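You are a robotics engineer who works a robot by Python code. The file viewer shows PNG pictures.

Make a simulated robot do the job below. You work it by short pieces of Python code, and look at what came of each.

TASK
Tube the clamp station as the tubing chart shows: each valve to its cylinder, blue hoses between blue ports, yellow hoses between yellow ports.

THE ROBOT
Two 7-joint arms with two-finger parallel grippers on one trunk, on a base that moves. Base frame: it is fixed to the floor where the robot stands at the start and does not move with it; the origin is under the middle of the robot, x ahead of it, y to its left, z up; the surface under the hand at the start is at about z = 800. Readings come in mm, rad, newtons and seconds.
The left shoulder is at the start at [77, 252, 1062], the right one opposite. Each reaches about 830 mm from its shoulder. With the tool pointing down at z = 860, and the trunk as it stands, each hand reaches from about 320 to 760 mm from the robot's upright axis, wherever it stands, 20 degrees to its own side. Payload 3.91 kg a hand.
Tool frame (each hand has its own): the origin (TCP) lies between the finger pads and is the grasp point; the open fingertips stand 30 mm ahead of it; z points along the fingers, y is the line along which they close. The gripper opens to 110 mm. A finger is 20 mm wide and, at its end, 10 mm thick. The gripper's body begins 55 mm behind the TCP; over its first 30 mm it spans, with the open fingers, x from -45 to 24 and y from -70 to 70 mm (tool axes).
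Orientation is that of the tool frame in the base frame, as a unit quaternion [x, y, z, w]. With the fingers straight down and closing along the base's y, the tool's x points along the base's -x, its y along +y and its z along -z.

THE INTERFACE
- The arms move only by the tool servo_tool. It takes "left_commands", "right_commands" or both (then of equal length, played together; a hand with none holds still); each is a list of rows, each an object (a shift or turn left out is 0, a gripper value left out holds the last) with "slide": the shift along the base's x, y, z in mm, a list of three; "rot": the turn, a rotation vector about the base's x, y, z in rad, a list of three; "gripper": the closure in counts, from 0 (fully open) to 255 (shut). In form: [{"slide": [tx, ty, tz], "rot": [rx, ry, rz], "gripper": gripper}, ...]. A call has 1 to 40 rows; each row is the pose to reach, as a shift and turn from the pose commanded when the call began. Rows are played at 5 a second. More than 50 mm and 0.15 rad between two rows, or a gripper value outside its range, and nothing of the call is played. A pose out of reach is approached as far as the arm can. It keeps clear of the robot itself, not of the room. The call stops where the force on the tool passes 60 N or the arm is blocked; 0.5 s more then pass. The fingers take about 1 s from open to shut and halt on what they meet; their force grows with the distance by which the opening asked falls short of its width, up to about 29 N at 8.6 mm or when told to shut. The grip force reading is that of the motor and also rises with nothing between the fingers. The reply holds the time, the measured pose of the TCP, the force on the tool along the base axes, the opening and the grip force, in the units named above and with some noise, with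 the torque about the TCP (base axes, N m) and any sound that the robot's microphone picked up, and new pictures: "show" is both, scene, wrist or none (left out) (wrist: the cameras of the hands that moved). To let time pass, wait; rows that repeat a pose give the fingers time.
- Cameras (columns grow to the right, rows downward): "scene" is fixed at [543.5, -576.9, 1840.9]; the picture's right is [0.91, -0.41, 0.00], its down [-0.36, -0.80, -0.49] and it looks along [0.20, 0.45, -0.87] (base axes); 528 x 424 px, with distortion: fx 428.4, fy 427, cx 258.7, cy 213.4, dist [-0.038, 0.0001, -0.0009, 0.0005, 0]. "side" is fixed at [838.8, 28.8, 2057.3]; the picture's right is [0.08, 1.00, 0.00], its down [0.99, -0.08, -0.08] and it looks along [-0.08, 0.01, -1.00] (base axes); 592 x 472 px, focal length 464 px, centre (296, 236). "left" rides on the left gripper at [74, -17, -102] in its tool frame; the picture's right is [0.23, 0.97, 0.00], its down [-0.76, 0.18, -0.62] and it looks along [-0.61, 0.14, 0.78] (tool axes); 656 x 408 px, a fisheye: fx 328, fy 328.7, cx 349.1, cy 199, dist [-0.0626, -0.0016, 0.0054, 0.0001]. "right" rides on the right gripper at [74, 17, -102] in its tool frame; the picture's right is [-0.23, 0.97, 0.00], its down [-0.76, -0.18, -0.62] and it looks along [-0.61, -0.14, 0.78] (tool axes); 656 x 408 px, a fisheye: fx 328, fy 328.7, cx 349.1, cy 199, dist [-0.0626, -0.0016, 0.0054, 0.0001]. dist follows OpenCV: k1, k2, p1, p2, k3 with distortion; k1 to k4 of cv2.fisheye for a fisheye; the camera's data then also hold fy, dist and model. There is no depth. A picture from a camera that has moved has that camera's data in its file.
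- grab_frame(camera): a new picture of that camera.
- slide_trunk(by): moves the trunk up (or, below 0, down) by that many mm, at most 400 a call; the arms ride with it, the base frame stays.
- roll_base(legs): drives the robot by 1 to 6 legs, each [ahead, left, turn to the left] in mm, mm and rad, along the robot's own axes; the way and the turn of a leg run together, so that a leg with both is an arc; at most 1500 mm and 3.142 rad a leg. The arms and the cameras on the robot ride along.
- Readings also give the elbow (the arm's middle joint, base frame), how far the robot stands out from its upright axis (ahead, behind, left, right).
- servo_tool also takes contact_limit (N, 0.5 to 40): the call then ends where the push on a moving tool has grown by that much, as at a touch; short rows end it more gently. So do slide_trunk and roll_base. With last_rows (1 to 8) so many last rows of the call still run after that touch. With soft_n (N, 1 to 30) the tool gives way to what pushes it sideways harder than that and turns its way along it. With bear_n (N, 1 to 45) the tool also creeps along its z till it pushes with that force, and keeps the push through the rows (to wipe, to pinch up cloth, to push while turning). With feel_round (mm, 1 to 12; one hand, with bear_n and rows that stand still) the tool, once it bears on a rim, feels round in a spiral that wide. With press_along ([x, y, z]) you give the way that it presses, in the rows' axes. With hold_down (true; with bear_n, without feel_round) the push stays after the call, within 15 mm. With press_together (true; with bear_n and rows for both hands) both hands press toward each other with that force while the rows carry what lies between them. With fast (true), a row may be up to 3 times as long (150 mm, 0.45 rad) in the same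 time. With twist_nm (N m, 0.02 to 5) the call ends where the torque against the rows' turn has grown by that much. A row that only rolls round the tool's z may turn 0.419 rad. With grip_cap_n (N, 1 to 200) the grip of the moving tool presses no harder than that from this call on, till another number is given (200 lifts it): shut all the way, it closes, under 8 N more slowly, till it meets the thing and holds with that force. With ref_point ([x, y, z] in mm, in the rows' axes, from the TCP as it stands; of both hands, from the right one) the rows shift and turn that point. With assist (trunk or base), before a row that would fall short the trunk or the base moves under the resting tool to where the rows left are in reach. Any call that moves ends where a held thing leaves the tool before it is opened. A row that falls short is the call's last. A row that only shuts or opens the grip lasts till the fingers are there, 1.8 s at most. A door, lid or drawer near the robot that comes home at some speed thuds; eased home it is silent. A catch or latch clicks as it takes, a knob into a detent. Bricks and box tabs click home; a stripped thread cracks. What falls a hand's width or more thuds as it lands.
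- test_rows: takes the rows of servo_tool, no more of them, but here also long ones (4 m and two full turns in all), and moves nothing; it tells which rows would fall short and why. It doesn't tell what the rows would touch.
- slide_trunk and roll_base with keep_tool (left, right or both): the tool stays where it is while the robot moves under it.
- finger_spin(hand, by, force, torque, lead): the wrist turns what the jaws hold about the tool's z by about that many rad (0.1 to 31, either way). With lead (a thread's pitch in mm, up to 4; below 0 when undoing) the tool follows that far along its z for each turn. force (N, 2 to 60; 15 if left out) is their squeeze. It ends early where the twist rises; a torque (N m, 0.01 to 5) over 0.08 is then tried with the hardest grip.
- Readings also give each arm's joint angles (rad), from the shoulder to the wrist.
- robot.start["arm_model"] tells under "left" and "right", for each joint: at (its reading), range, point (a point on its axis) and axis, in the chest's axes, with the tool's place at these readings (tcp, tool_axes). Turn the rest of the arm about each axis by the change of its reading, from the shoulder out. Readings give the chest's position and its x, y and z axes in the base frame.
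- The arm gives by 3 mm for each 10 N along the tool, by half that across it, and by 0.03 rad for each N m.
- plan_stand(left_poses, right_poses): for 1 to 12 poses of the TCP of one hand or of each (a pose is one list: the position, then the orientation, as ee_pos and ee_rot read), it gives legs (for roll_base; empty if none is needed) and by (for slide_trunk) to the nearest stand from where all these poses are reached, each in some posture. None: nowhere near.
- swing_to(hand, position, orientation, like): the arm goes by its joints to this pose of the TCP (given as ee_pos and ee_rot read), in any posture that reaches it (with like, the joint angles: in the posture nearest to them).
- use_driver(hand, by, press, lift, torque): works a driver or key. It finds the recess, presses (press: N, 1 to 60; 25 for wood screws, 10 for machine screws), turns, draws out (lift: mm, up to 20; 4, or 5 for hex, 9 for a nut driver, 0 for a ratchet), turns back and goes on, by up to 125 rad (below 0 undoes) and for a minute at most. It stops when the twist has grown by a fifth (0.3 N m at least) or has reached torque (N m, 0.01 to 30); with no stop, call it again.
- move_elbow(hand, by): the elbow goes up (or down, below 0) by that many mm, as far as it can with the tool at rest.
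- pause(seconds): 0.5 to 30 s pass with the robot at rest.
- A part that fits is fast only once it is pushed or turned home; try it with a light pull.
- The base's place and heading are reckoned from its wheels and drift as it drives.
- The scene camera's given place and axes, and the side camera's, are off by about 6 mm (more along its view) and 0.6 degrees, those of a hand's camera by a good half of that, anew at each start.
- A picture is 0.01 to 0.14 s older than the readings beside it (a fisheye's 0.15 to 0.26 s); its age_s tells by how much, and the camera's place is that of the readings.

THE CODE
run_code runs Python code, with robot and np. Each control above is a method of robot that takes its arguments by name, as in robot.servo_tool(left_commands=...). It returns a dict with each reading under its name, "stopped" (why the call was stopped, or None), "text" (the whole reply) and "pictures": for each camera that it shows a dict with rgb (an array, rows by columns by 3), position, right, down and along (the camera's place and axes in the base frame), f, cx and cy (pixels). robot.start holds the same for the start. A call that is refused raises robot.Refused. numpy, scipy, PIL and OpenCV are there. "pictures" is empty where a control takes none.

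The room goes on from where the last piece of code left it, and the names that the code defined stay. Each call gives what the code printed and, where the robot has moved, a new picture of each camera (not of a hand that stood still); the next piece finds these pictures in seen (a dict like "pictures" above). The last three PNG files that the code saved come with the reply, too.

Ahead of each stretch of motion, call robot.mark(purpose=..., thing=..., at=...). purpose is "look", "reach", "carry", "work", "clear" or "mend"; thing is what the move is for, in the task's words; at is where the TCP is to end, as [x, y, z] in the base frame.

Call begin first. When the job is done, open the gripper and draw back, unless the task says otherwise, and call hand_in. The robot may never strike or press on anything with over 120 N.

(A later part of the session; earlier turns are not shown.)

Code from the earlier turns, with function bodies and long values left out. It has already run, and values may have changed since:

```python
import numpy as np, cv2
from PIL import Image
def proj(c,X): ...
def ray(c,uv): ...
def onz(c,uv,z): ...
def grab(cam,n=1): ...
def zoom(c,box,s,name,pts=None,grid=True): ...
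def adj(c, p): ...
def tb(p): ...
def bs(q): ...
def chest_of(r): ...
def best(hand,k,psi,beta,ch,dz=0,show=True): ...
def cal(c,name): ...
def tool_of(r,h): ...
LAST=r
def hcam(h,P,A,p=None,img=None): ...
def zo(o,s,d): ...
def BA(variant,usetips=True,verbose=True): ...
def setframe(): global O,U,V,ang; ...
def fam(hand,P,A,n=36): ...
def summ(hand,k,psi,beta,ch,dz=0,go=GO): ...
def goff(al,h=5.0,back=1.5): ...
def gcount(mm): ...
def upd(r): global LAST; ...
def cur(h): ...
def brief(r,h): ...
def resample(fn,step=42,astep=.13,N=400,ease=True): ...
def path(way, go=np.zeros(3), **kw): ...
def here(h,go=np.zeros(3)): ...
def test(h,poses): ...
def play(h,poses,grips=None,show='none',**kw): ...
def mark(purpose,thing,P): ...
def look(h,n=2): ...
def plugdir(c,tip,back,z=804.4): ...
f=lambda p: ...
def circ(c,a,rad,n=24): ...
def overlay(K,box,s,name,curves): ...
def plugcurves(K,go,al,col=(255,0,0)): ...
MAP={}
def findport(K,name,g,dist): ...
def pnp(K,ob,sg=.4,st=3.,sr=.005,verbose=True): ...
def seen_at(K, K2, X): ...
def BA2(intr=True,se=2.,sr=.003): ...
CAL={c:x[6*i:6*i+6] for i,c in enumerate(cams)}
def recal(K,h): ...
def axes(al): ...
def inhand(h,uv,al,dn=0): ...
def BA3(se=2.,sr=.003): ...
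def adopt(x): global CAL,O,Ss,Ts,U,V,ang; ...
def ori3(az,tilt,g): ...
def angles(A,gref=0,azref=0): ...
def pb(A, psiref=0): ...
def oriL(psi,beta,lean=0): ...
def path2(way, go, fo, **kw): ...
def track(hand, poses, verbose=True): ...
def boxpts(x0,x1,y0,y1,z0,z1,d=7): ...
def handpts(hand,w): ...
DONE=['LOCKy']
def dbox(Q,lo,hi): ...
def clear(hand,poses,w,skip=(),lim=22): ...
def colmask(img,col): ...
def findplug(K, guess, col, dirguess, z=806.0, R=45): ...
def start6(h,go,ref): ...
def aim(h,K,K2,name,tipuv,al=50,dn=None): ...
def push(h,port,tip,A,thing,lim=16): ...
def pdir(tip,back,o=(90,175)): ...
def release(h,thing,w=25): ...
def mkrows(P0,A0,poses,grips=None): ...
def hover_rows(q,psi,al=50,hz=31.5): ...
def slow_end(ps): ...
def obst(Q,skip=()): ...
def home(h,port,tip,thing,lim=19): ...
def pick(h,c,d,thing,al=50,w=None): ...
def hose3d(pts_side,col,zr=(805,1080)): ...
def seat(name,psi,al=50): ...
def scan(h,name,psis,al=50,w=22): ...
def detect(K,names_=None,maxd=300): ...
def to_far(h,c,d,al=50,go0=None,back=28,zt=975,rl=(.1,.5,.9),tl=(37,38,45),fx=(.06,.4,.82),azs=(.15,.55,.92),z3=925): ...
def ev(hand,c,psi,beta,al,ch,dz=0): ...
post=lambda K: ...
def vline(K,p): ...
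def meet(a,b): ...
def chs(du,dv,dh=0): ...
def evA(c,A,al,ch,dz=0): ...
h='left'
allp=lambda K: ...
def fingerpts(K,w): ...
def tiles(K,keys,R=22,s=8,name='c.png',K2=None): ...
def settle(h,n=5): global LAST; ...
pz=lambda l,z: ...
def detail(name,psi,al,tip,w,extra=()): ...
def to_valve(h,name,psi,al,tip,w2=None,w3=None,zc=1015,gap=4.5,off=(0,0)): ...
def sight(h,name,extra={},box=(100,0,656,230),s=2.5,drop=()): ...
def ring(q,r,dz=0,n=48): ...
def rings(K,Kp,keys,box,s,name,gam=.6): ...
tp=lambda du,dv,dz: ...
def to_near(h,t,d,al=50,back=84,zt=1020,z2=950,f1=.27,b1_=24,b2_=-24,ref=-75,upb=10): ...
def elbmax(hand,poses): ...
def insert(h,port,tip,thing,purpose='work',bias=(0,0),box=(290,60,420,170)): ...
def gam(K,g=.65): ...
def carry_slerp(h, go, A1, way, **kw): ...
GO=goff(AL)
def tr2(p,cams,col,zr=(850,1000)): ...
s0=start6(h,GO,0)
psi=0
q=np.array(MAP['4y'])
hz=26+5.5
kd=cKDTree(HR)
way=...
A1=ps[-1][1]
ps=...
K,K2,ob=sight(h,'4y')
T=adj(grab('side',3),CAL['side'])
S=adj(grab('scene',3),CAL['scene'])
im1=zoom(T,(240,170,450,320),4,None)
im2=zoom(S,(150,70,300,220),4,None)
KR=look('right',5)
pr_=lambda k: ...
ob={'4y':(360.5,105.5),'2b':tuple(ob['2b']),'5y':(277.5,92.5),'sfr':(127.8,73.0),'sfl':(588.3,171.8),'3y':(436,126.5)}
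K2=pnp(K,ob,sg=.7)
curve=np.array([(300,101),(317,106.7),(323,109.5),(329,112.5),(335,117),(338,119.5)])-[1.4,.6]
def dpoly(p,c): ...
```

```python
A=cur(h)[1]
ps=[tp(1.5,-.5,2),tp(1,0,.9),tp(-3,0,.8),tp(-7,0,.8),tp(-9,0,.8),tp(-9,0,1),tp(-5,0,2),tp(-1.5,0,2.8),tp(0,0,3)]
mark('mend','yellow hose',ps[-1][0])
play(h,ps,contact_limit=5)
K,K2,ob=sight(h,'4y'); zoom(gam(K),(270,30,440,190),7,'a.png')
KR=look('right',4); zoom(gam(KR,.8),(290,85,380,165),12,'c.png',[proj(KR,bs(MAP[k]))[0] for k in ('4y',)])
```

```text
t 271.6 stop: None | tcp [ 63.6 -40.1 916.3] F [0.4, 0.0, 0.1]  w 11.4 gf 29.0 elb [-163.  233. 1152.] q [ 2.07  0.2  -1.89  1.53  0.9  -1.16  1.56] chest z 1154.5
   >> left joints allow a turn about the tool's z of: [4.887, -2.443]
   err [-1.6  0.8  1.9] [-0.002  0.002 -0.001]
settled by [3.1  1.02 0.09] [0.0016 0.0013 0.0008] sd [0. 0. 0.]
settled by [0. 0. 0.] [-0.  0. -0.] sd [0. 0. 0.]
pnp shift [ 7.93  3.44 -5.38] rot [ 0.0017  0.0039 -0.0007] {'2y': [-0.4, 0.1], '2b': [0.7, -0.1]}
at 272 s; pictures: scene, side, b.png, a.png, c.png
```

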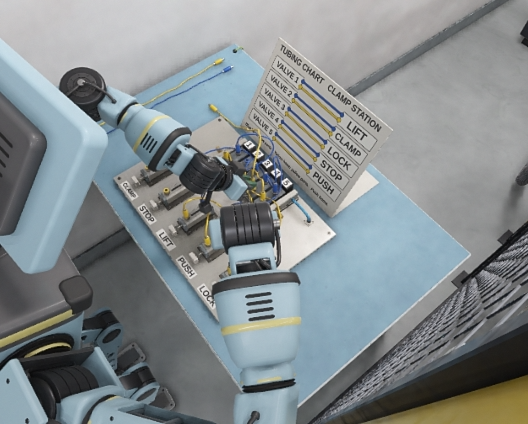

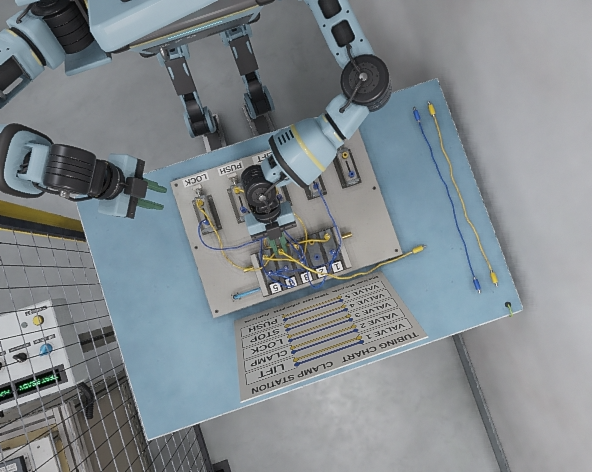

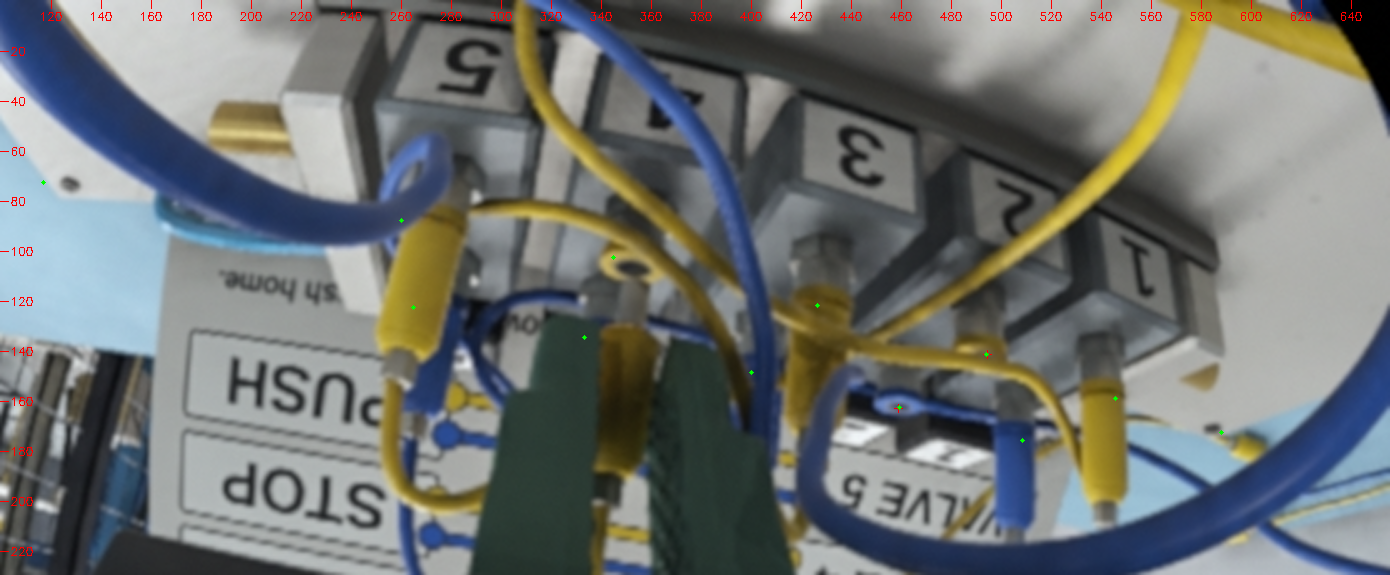

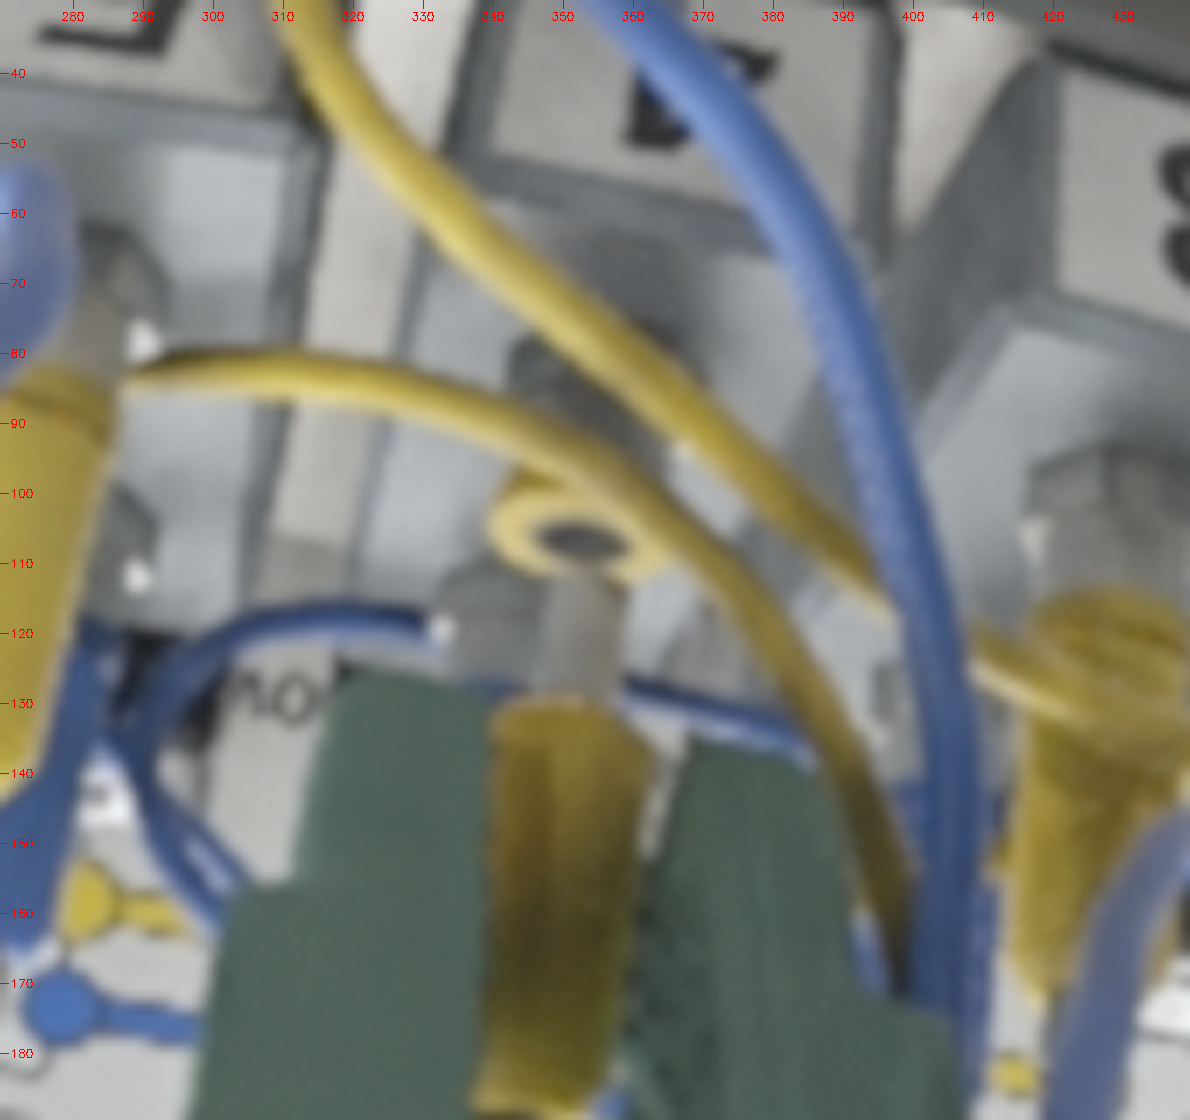

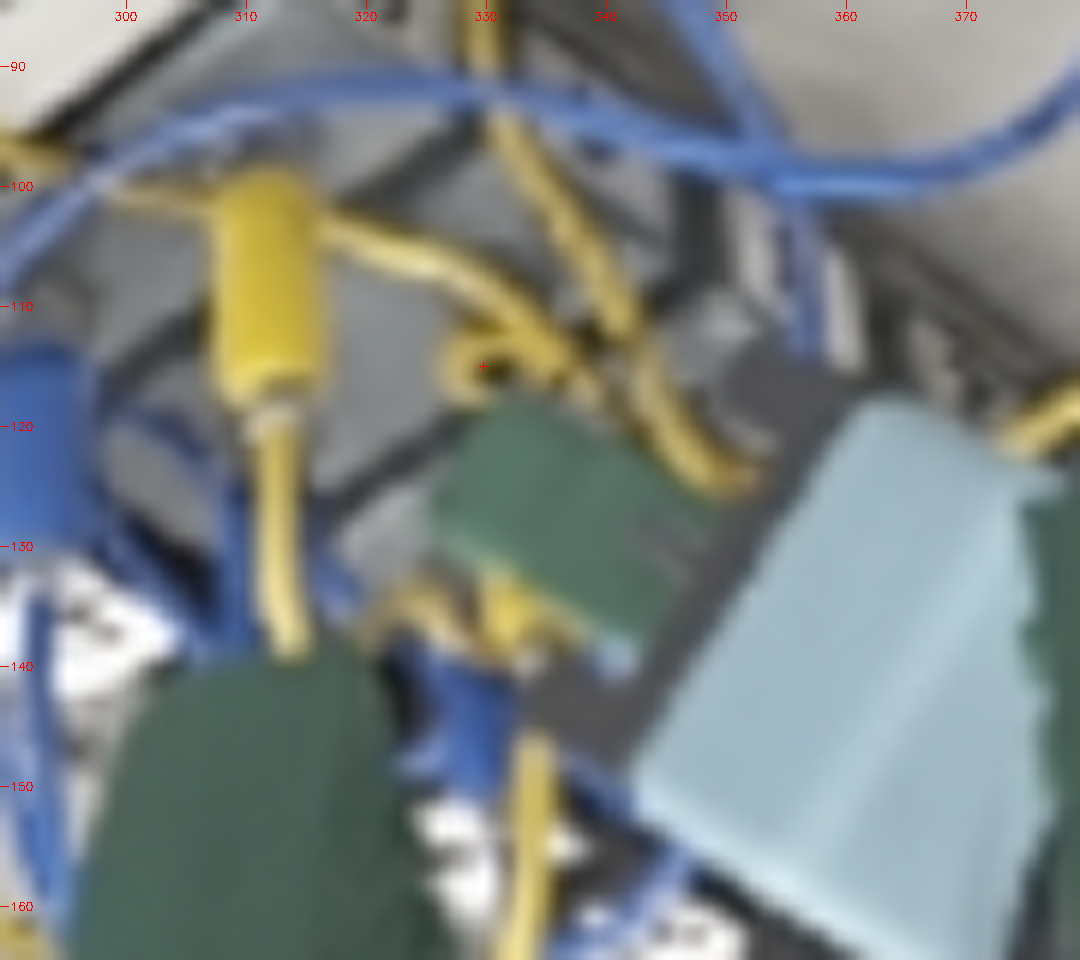

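```python
ob={'4y':(352.7,106.6),'2b':(459.3,162.6),'5y':(274.0,92.3),'sfr':(127.4,73.0),'sfl':(584.7,170.8),'3y':(428.7,124.0)}
K2=pnp(K,ob,sg=.6,st=4); port,tip=aim(h,K,K2,'4y',(353.6,113.0),50)
snap,K=insert(h,port,tip,'yellow hose',box=(290,70,420,190))
if snap: DONE.append('4y')
```

```text
pnp shift [-3.53 -1.79 -1.68] rot [-0.0046  0.0008 -0.0012] {'4y': [0.5, -0.1], '2b': [0.1, -0.6], '5y': [-0.2, -0.2], 'sfr': [-0.0, 0.6], 'sfl': [0.0, 0.6], '3y': [-0.2, 0.2]}
tip in tool [11.27 -0.29 47.79] tip - port [-2.41  0.44  5.01]
t 273.6 stop: None | tcp [ 66.6 -39.7 905.7] F [0.5, -1.6, 4.0]  w 11.4 gf 28.8 elb [-167.  233. 1149.] q [ 2.05  0.19 -1.91  1.51  0.87 -1.14  1.57] chest z 1156.4
   >> left joints allow a turn about the tool's z of: [4.887, -2.443]
tip - port [-2.47  0.36 -5.56]
t 275.4 stop: stopped in row 7 (left hand): the force on the tool changed by as much as was asked; the commanded pose now lies on the row's line, as far along as the tool got | tcp [ 65.4 -39.6 900.2] F [-3.3, -1.2, 3.5]  w 11.4 gf 29.2 elb [-166.  232. 1142.] q [ 2.03  0.19 -1.9   1.5   0.85 -1.14  1.57] chest z 1155.9
   >> left joints allow a turn about the tool's z of: [4.887, -2.443]
   >> heard: snap
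   >> stopped in row 7 (left hand): the force on the tool changed by as much as was asked; the commanded pose now lies on the row's line, as far along as the tool got
tip - port [ -3.49   0.44 -10.96]
SNAP True
at 275 s; pictures: scene, left, side, a.png
```

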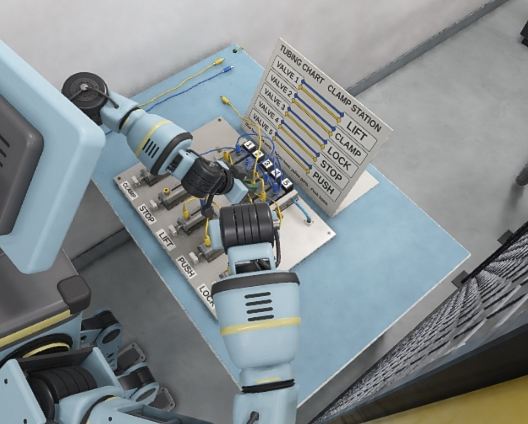

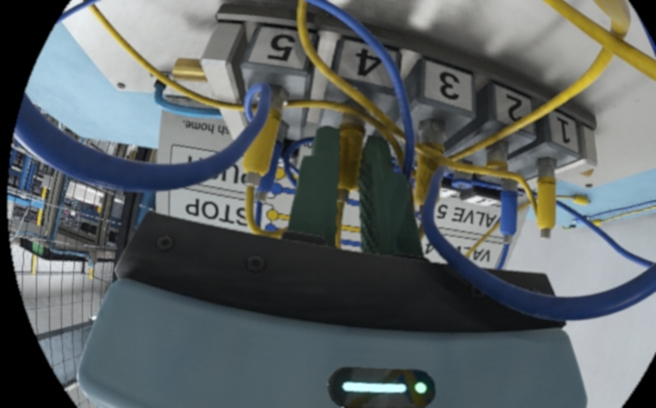

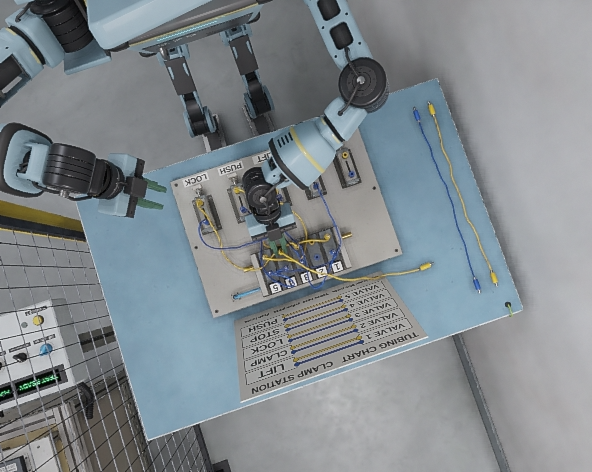

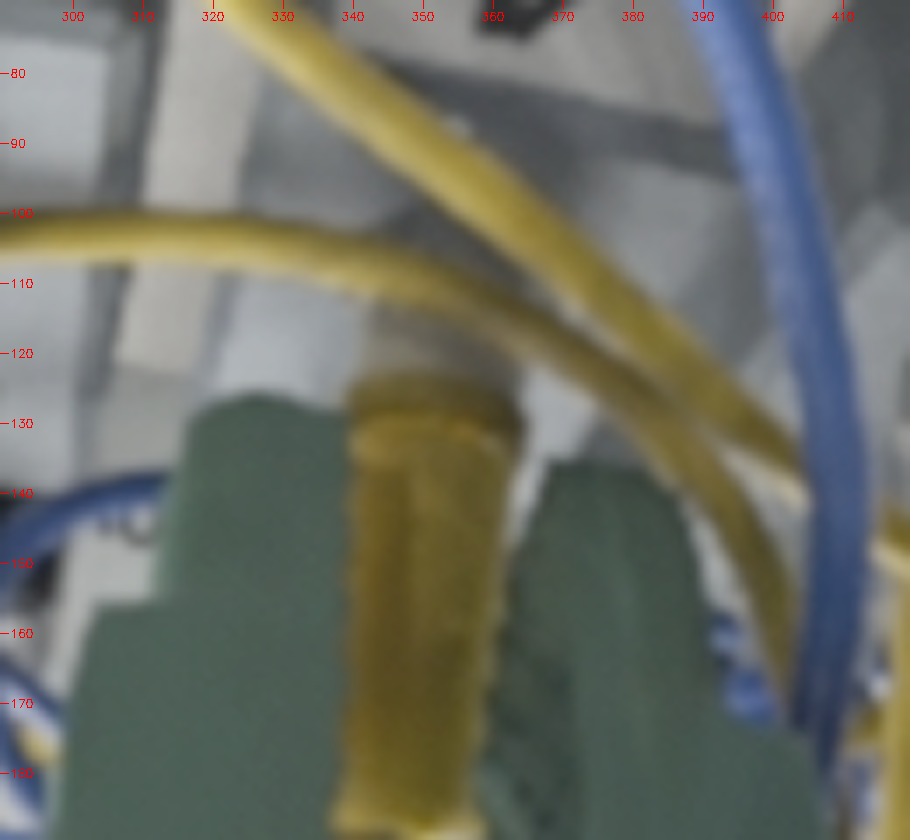

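```python
release(h,'yellow hose',20)
T=adj(grab('side',4),CAL['side']); T=adj(grab('side',4),CAL['side']); S=adj(grab('scene',4),CAL['scene'])
cf,df=findplug(T,tb(onz(T,(426,265),806)[0]),'y',90)
zoom(T,(255,215,465,320),6.5,'a.png'); zoom(S,(190,75,310,210),8,'b.png')
for p in ((290,257),(305,267),(320,274),(340,277.5),(360,277.5),(385,275)): tr2(p,[S],'y',zr=(800,1020))
ch=chest_of(LAST)
for al in (50,54,57): print(al,[(d_,evA(cf+[2,2,0],ori3(d_,al,180),al,ch)) for d_ in (0,15,30,40,50)])
```

```text
plug at [246.2 315.9] dir 93.9 / 94.1 len 29.3 wid 13.0
y (290, 257) [[108.0, -23.0, 842.0], [110.0, -23.0, 902.0], [111.0, -24.0, 942.0]]
y (305, 267) [[145.0, 7.0, 812.0], [145.0, 3.0, 924.0], [146.0, 3.0, 947.0], [146.0, 1.0, 986.0]]
y (320, 274) [[174.0, 35.0, 893.0], [173.0, 32.0, 934.0], [173.0, 30.0, 966.0]]
y (340, 277.5) [[198.0, 78.0, 908.0], [197.0, 76.0, 926.0]]
y (360, 277.5) [[215.0, 129.0, 878.0]]
y (385, 275) [[233.0, 201.0, 828.0]]
50 [(0, '0.60/262-327'), (15, '0.62/243-310'), (30, '0.43/217-260'), (40, 'NONE'), (50, 'NONE')]
54 [(0, '0.66/269-336'), (15, '0.68/242-318'), (30, '0.51/215-270'), (40, 'NONE'), (50, 'NONE')]
57 [(0, '0.69/269-341'), (15, '0.72/241-322'), (30, '0.55/213-274'), (40, 'NONE'), (50, 'NONE')]
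at 276 s; pictures: scene, left, side, a.png, b.png
```

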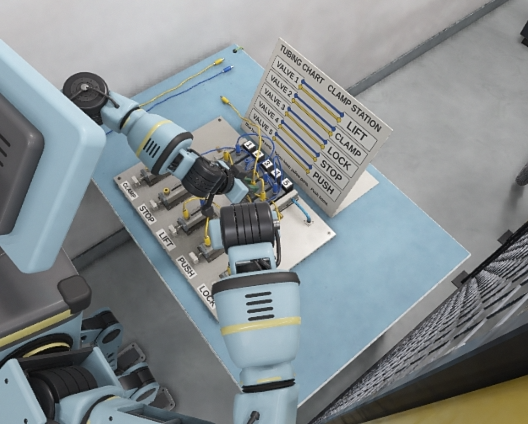

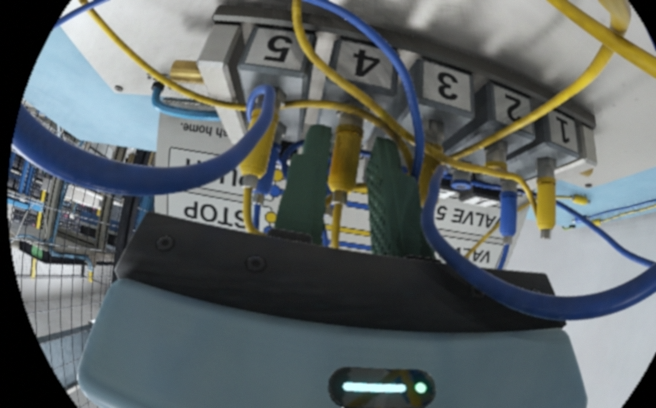

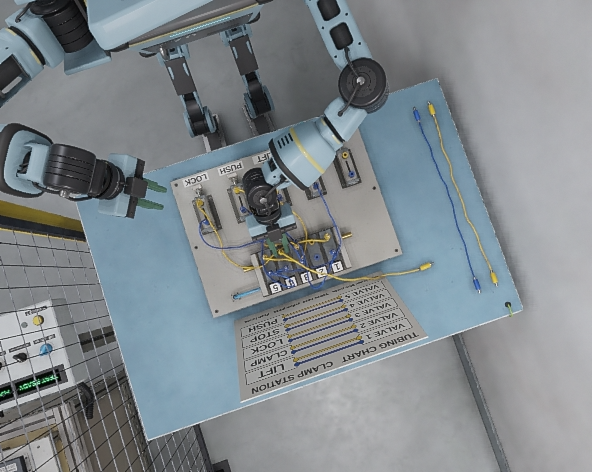

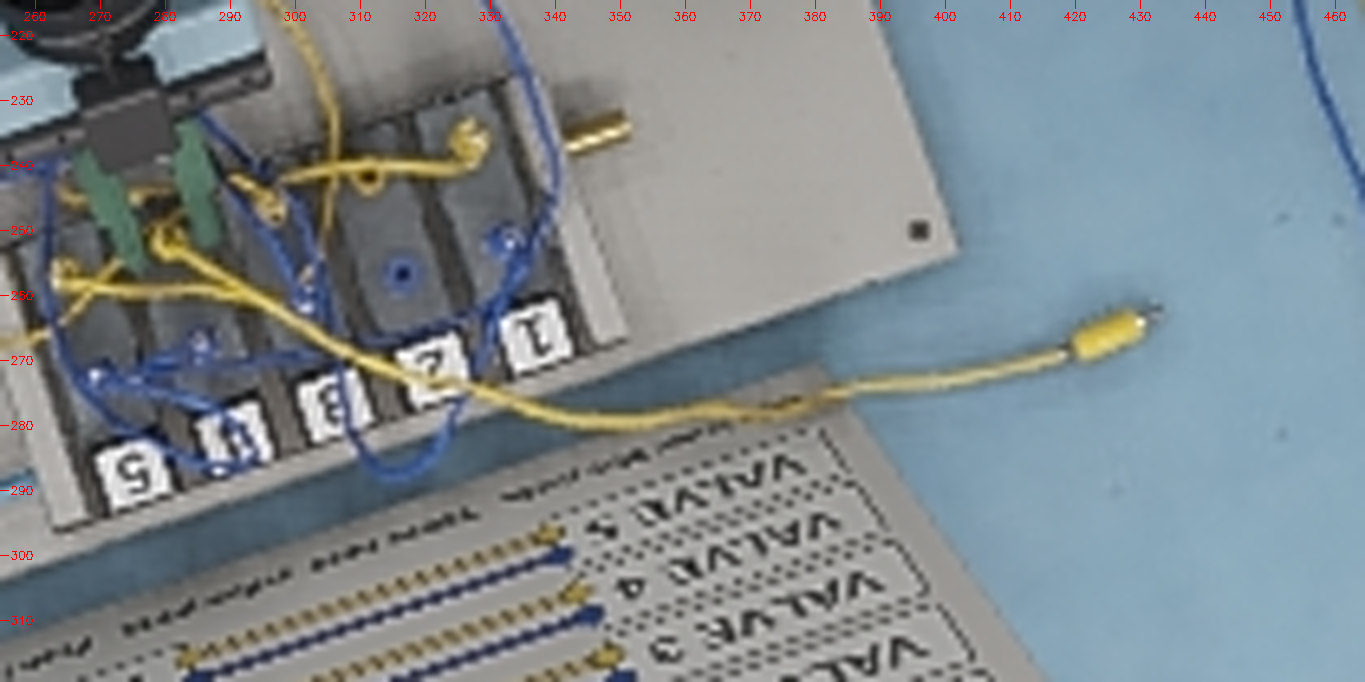

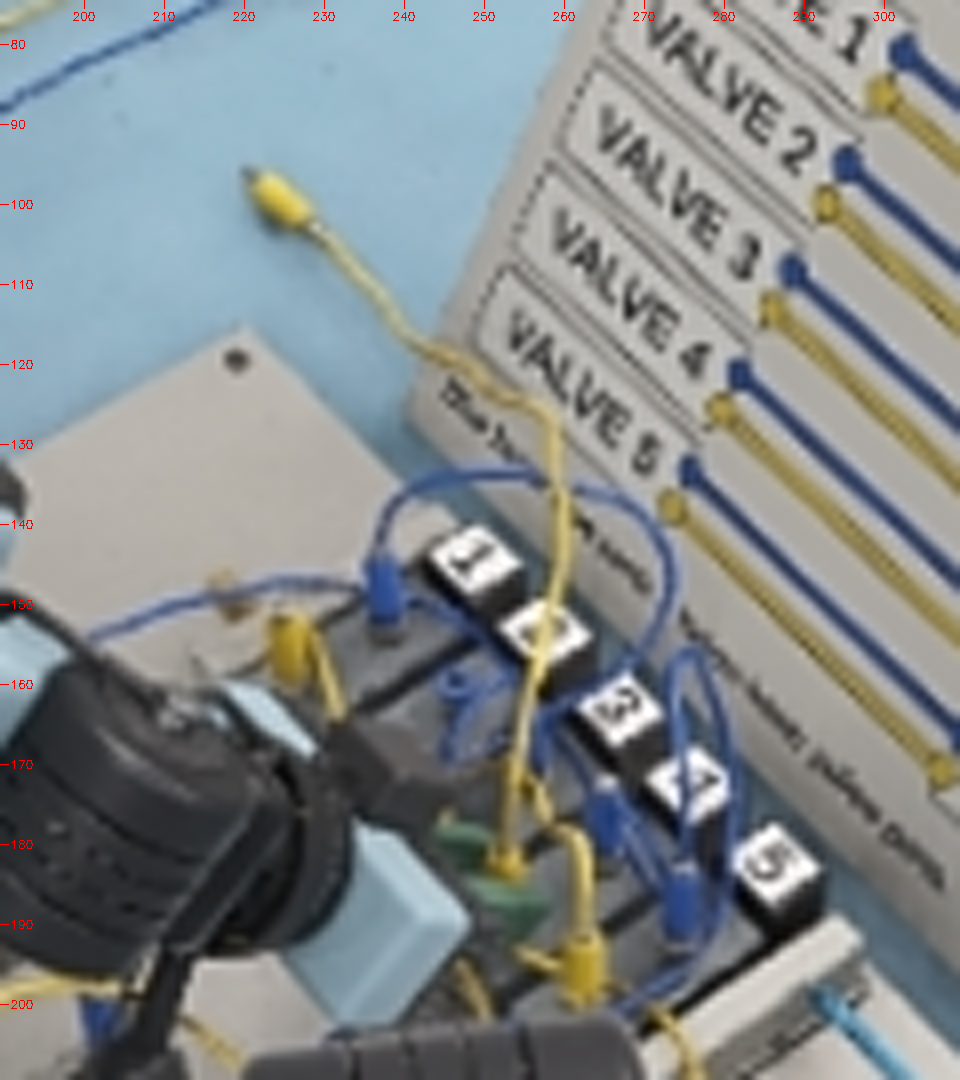

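```python
AL=52; GO=goff(AL); cf2=cf+[2.5,2.5,0]
ps=to_far(h,cf2,29,AL,back=80,zt=1035,fx=(.08,.45,.85),z3=950,tl=(38,40,47)); print(elbmax(h,ps)); track(h,ps); clear(h,ps,40,skip=['4y']); ok=test(h,ps)
fin=[(bs(cf2)-ori3(d_,AL,180)@GO,ori3(d_,AL,180)) for d_ in (29,12,-6)]; clear(h,fin,44); test(h,[ps[5],ps[10],ps[15],ps[-1]]+fin)
print([tb(P+A@GO).round(0).tolist() for P,A in ps])
PR,AR=cur('right'); print('to right hand',min(kd.query(np.vstack([P+X@A.T for X in handpts(h,22).values()]))[0].min() for P,A in ps))
```

```text
elbow v 331 (bound 342) margin 0.48 n 26
0: elb [-166.  243. 1144.] mg 0.63 jump 0.09 q [ 2.   0.2 -1.9  1.6  0.9 -1.2  1.6]
3: elb [-173.  270. 1178.] mg 0.55 jump 0.21 q [ 2.1  0.3 -1.6  1.7  1.  -1.5  1.3]
6: elb [-183.  292. 1204.] mg 0.58 jump 0.16 q [ 2.2  0.4 -1.7  1.7  1.1 -1.4  0.8]
9: elb [-192.  310. 1219.] mg 0.65 jump 0.16 q [ 2.3  0.4 -1.8  1.6  1.1 -1.4  0.4]
12: elb [-200.  323. 1228.] mg 0.66 jump 0.16 q [ 2.3  0.5 -1.8  1.5  1.1 -1.3 -0.1]
15: elb [-203.  330. 1229.] mg 0.65 jump 0.15 q [ 2.3  0.5 -1.9  1.4  1.2 -1.2 -0.6]
18: elb [-200.  331. 1215.] mg 0.58 jump 0.14 q [ 2.3  0.5 -2.   1.3  1.1 -1.1 -1. ]
21: elb [-192.  325. 1186.] mg 0.51 jump 0.13 q [ 2.2  0.5 -2.1  1.1  1.  -1.  -1.4]
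24: elb [-181.  293. 1107.] mg 0.48 jump 0.16 q [ 1.9  0.4 -2.1  0.8  0.9 -0.7 -1.6]
25: elb [-180.  282. 1091.] mg 0.48 jump 0.10 q [ 1.9  0.3 -2.1  0.7  0.9 -0.7 -1.7]
clearance {('fing', 'plugs'): (7.4, 0)}
test 26 every row is in reach
clearance {('fing', 'table'): (0.5, 0), ('body', 'plate'): (14.3, 2)}
test 7 every row is in reach
[[71.0, -39.0, 896.0], [44.0, -39.0, 927.0], [39.0, -36.0, 967.0], [47.0, -22.0, 1000.0], [55.0, -8.0, 1014.0], [64.0, 7.0, 1019.0], [73.0, 22.0, 1024.0], [82.0, 37.0, 1027.0], [91.0, 53.0, 1030.0], [100.0, 68.0, 1032.0], [110.0, 84.0, 1034.0], [119.0, 100.0, 1035.0], [128.0, 115.0, 1035.0], [138.0, 131.0, 1035.0], [147.0, 146.0, 1032.0], [156.0, 162.0, 1027.0], [165.0, 177.0, 1020.0], [174.0, 192.0, 1011.0], [183.0, 208.0, 1000.0], [193.0, 224.0, 987.0], [203.0, 242.0, 972.0], [214.0, 260.0, 954.0], [226.0, 281.0, 926.0], [236.0, 297.0, 889.0], [245.0, 312.0, 851.0], [249.0, 318.0, 834.0]]
to right hand 119.89585967328377
at 276 s; pictures: scene, side
```

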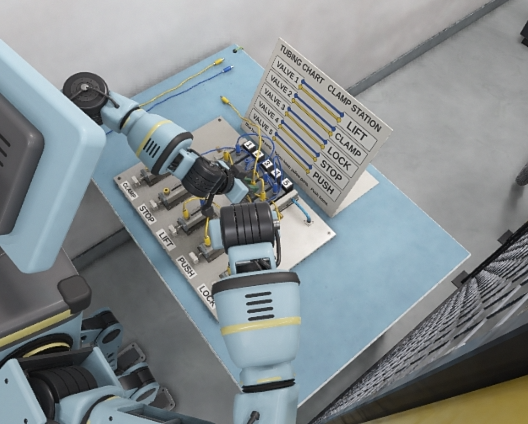

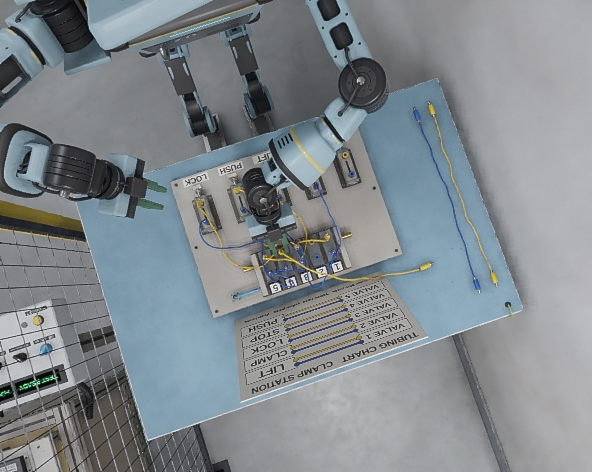

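```python
mark('reach','yellow hose',fin[0][0]); play(h,ps,grips=[None]*6+[gcount(44)]*(len(ps)-6))
K=look(h,1); K=look(h,2); c,dd=findplug(K,cf2,'y',90,R=30)
zoom(K,(250,70,470,260),5,'a.png',[proj(K,bs(c))[0]])
T=adj(grab('side',3),CAL['side']); S=adj(grab('scene',3),CAL['scene'])
im1=zoom(T,(240,170,450,320),4,None); im2=zoom(S,(160,70,310,220),4,None); Image.fromarray(np.hstack([im1,im2])).save('b.png')
```

```text
t 281.8 stop: None | tcp [233.7 309.2 855.7] F [-0.8, 0.2, -0.5]  w 43.6 gf 0.0 elb [-178.  277. 1093.] q [ 1.89  0.32 -2.12  0.64  0.95 -0.66 -1.68] chest z 1156.8
   >> left joints allow a turn about the tool's z of: [1.396, -5.061]
   err [ 0.9 -0.1  0.8] [-0.004 -0.006 -0.   ]
plug at [246.7 319. ] dir 94.6 / 94.3 len 29.3 wid 13.7
at 282 s; pictures: scene, left, side, a.png, b.png
```

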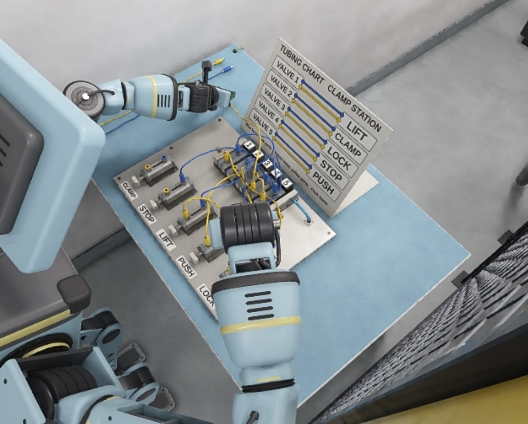

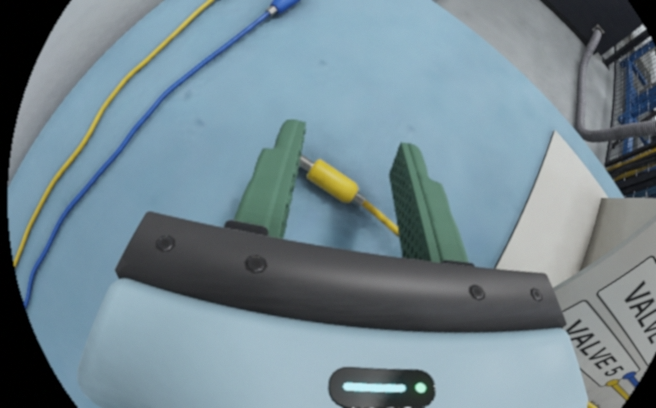

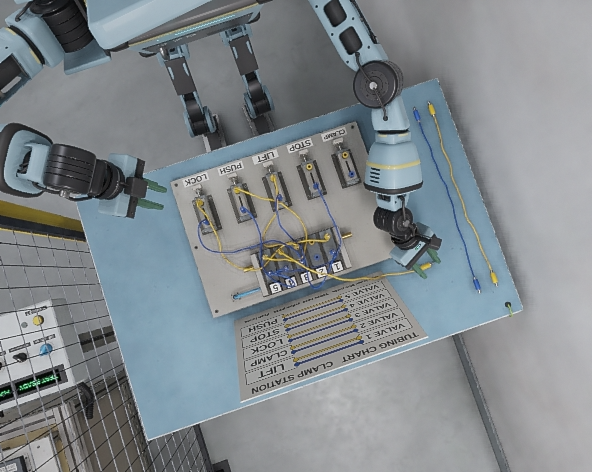

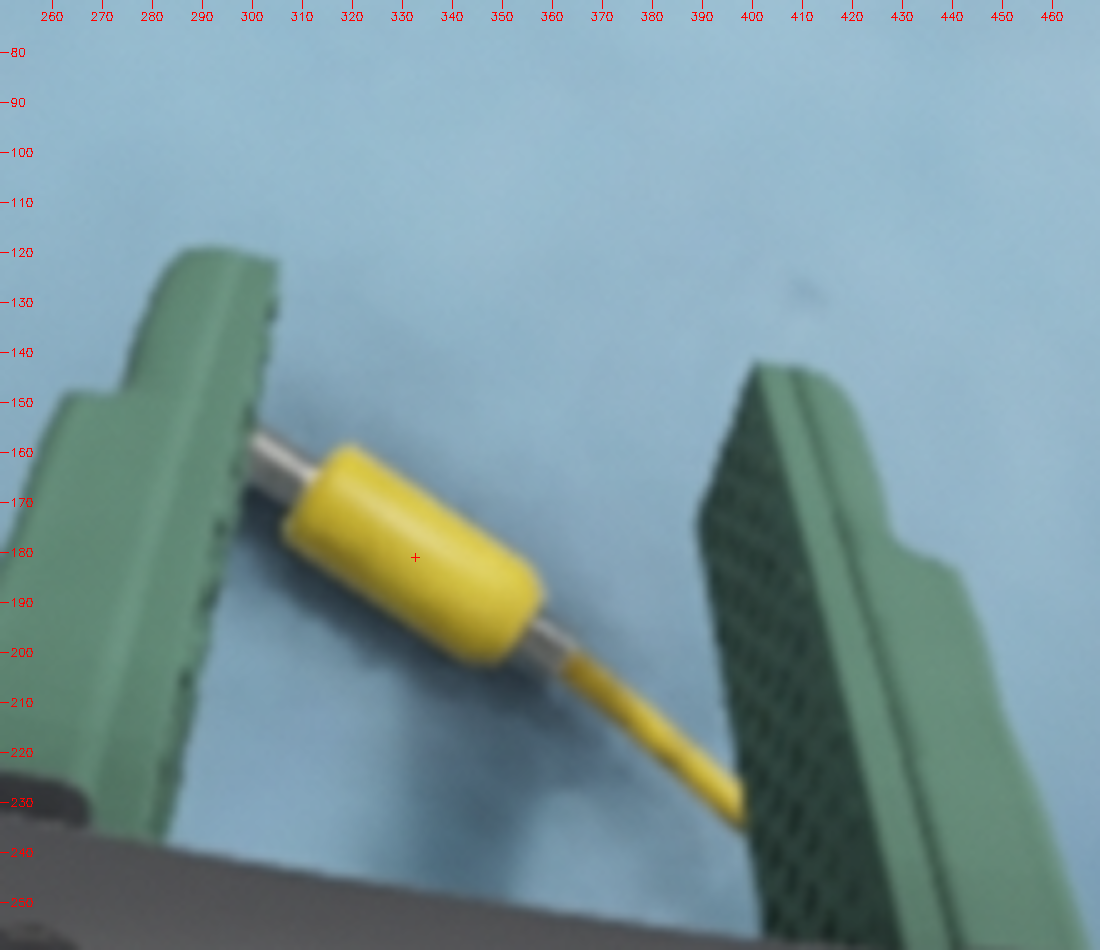

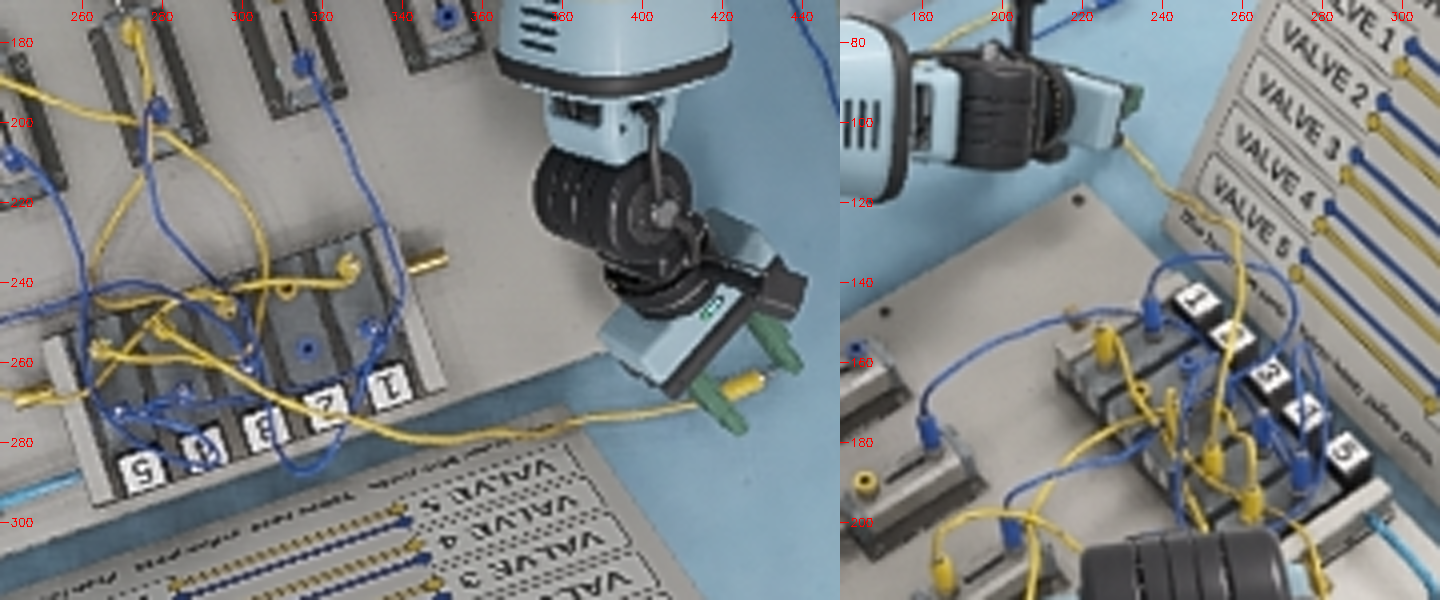

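```python
ud=lambda a:np.array([np.cos(np.radians(a)),np.sin(np.radians(a)),0])
cc=c+ud(29)*2+ud(94)*2
fk=lambda d_,z,cc=cc:(bs(cc+[0,0,z])-ori3(d_,AL,180)@GO,ori3(d_,AL,180))
ps=[fk(29,z) for z in (22,17,12,7,3,1.3)]+[fk(d_,1.3) for d_ in (25,18,11,4,-3,-7)]+[fk(d_,1.3) for d_ in (-3,4,11,18,25,29)]
gr=[None]*6+[gcount(34)]*12
ok=test(h,ps)
if ok:
    mark('work','yellow hose',ps[-1][0]); play(h,ps,grips=gr,contact_limit=6)
    K=look(h,1); K=look(h,2); print(tb(here(h,GO)[0]).round(1)); c,dd=findplug(K,c,'y',55,R=30)
    zoom(K,(270,90,440,240),6,'a.png',[proj(K,bs(c))[0]])
```

```text
test 18 left hand would fall short: row 12 (row 12: joint 7 at its end (1 is at the shoulder); short by 2.0 mm and 0.052 rad; another posture of the arm reaches the last pose; with assist the robot looks for a place from which the rows are in reach)
at 282 s; pictures: scene, side
```

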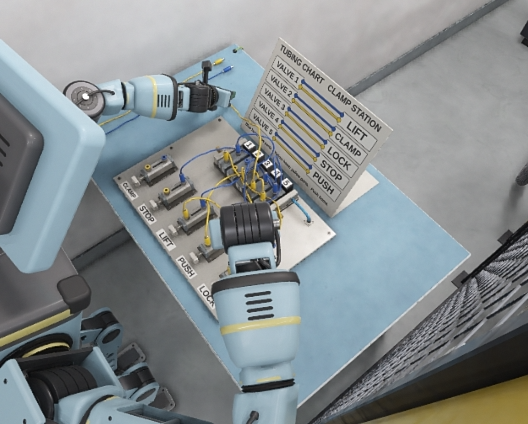

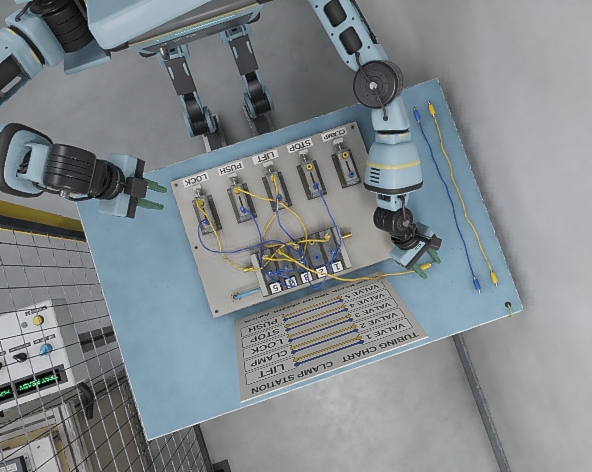

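```python
def fk(d_,z,du=0): 
    A=ori3(d_,AL,180); return (bs(cc+[du,0,z])-A@GO,A)
ps=[fk(29,z) for z in (22,17,12,7,3,1.3)]+[fk(d_,1.3,du) for d_,du in ((25,0),(18,-1),(11,-3),(4,-5),(-1,-7))]+[fk(d_,1.3,-8) for d_ in (3,10,17,24,30,34)]
gr=[None]*6+[gcount(32.5)]*11
ok=test(h,ps)
if ok:
    mark('work','yellow hose',ps[-1][0]); play(h,ps,grips=gr,contact_limit=6)
    K=look(h,1); K=look(h,2); print(tb(here(h,GO)[0]).round(1)); c,dd=findplug(K,c,'y',55,R=30)
    zoom(K,(270,90,440,240),6,'a.png',[proj(K,bs(c))[0]])
```

```text
test 17 every row is in reach
t 285.1 stop: stopped in row 14 (left hand): the force on the tool changed by as much as was asked; the commanded pose now lies on the row's line, as far along as the tool got | tcp [221.5 318.6 826.2] F [-0.4, -0.1, 1.3]  w 32.5 gf 0.9 elb [-198.  332. 1089.] q [ 1.88  0.49 -2.17  0.74  1.22 -0.2  -2.24] chest z 1156.7
   >> left joints allow a turn about the tool's z of: [1.222, -6.283]
   >> stopped in row 14 (left hand): the force on the tool changed by as much as was asked; the commanded pose now lies on the row's line, as far along as the tool got
   err [-5.2  5.6 -2. ] [-0.003  0.005 -0.565]
[239.5 319.1 805.2]
plug at [239.7 318.6] dir 60.5 / 60.2 len 29.9 wid 14.0
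at 286 s; pictures: scene, left, side, a.png
```

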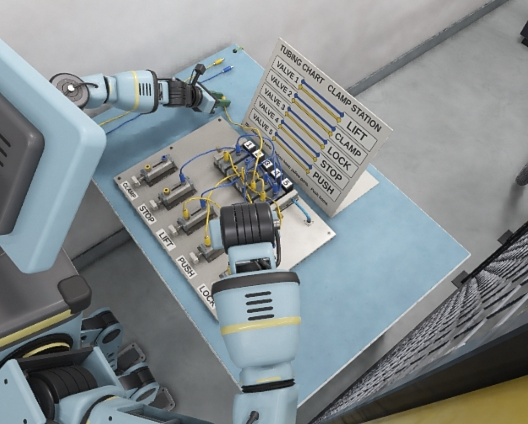

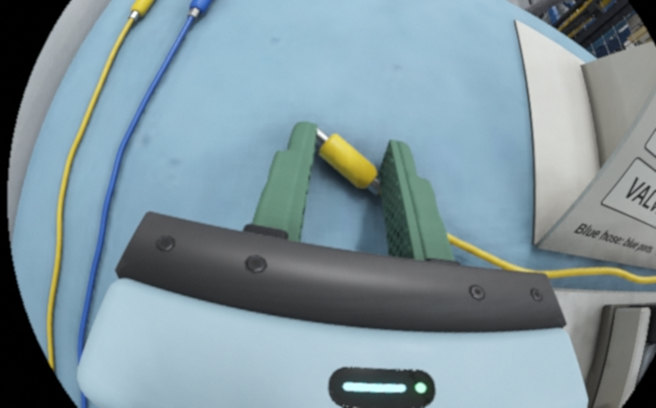

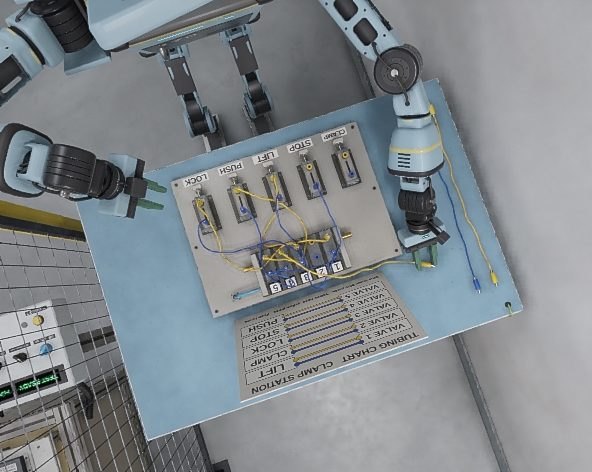

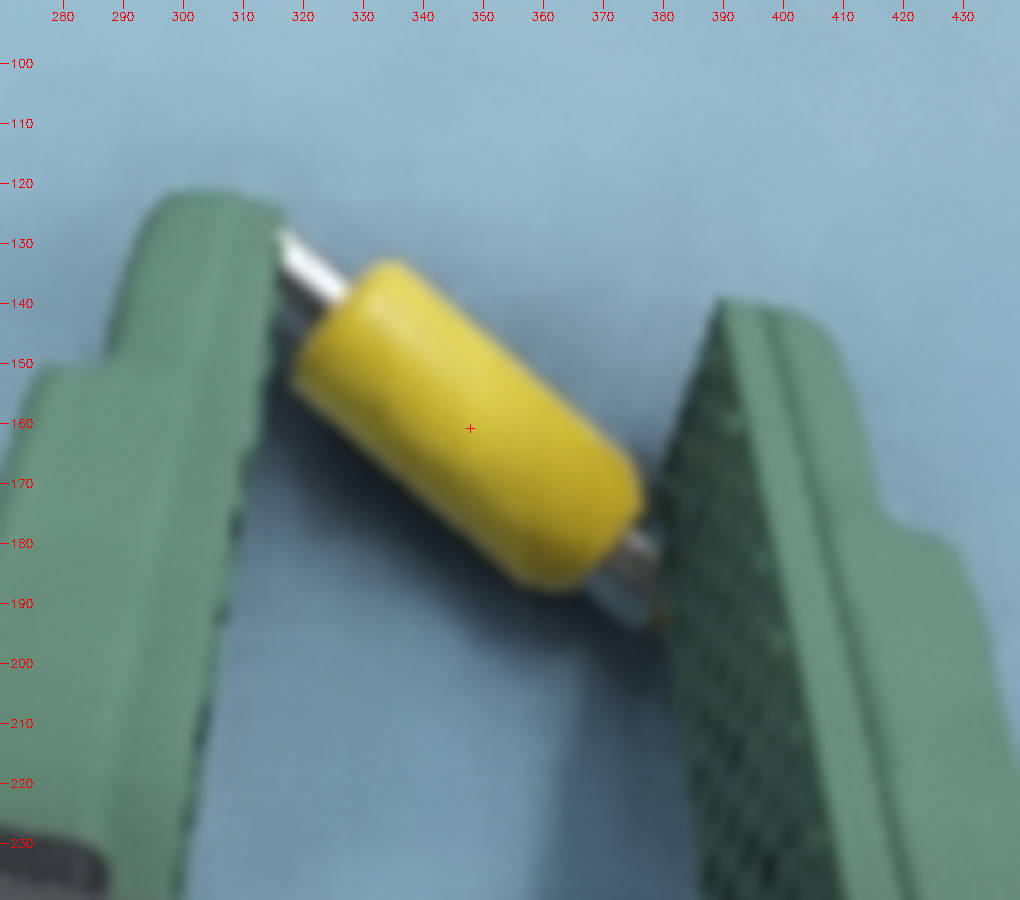

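```python
cc=c+ud(38)*-.5
print([(d_,evA(cc,ori3(d_,AL,180),AL,chest_of(LAST))) for d_ in (34,38,40,42)])
ps=[fk(d_,z) for d_,z in ((3,2),(9,2.8),(16,2.8),(23,2.8),(29,2.8),(34,2.8),(37,2.5))]
clear(h,[fk(37,0)],33); ok=test(h,ps+[fk(37,-3)])
if ok:
    mark('reach','yellow hose',ps[-1][0]); play(h,ps,contact_limit=6)
    K=look(h,1); K=look(h,2); print(tb(here(h,GO)[0]).round(1)); c,dd=findplug(K,c,'y',55,R=30)
    zoom(K,(270,90,440,240),6,'a.png',[proj(K,bs(c))[0]])
```

```text
[(34, '0.52/210-267'), (38, '0.40/204-242'), (40, '0.28/201-222'), (42, 'NONE')]
clearance {('fing', 'table'): (0.5, 0), ('body', 'plate'): (14.3, 0)}
test 8 every row is in reach
t 287.4 stop: None | tcp [225.8 307.2 829.1] F [-0.2, -0.1, 1.6]  w 32.5 gf 0.5 elb [-179.  246. 1061.] q [ 1.78  0.23 -1.98  0.45  0.87 -0.76 -1.67] chest z 1156.7
   >> left joints allow a turn about the tool's z of: [1.396, -4.887]
   err [ 0.9  0.  -0.3] [-0.002  0.001  0.005]
[240.1 318.2 808.2]
plug at [245.3 319.2] dir 93.1 / 93.9 len 29.8 wid 14.5
at 288 s; pictures: scene, left, side, a.png
```

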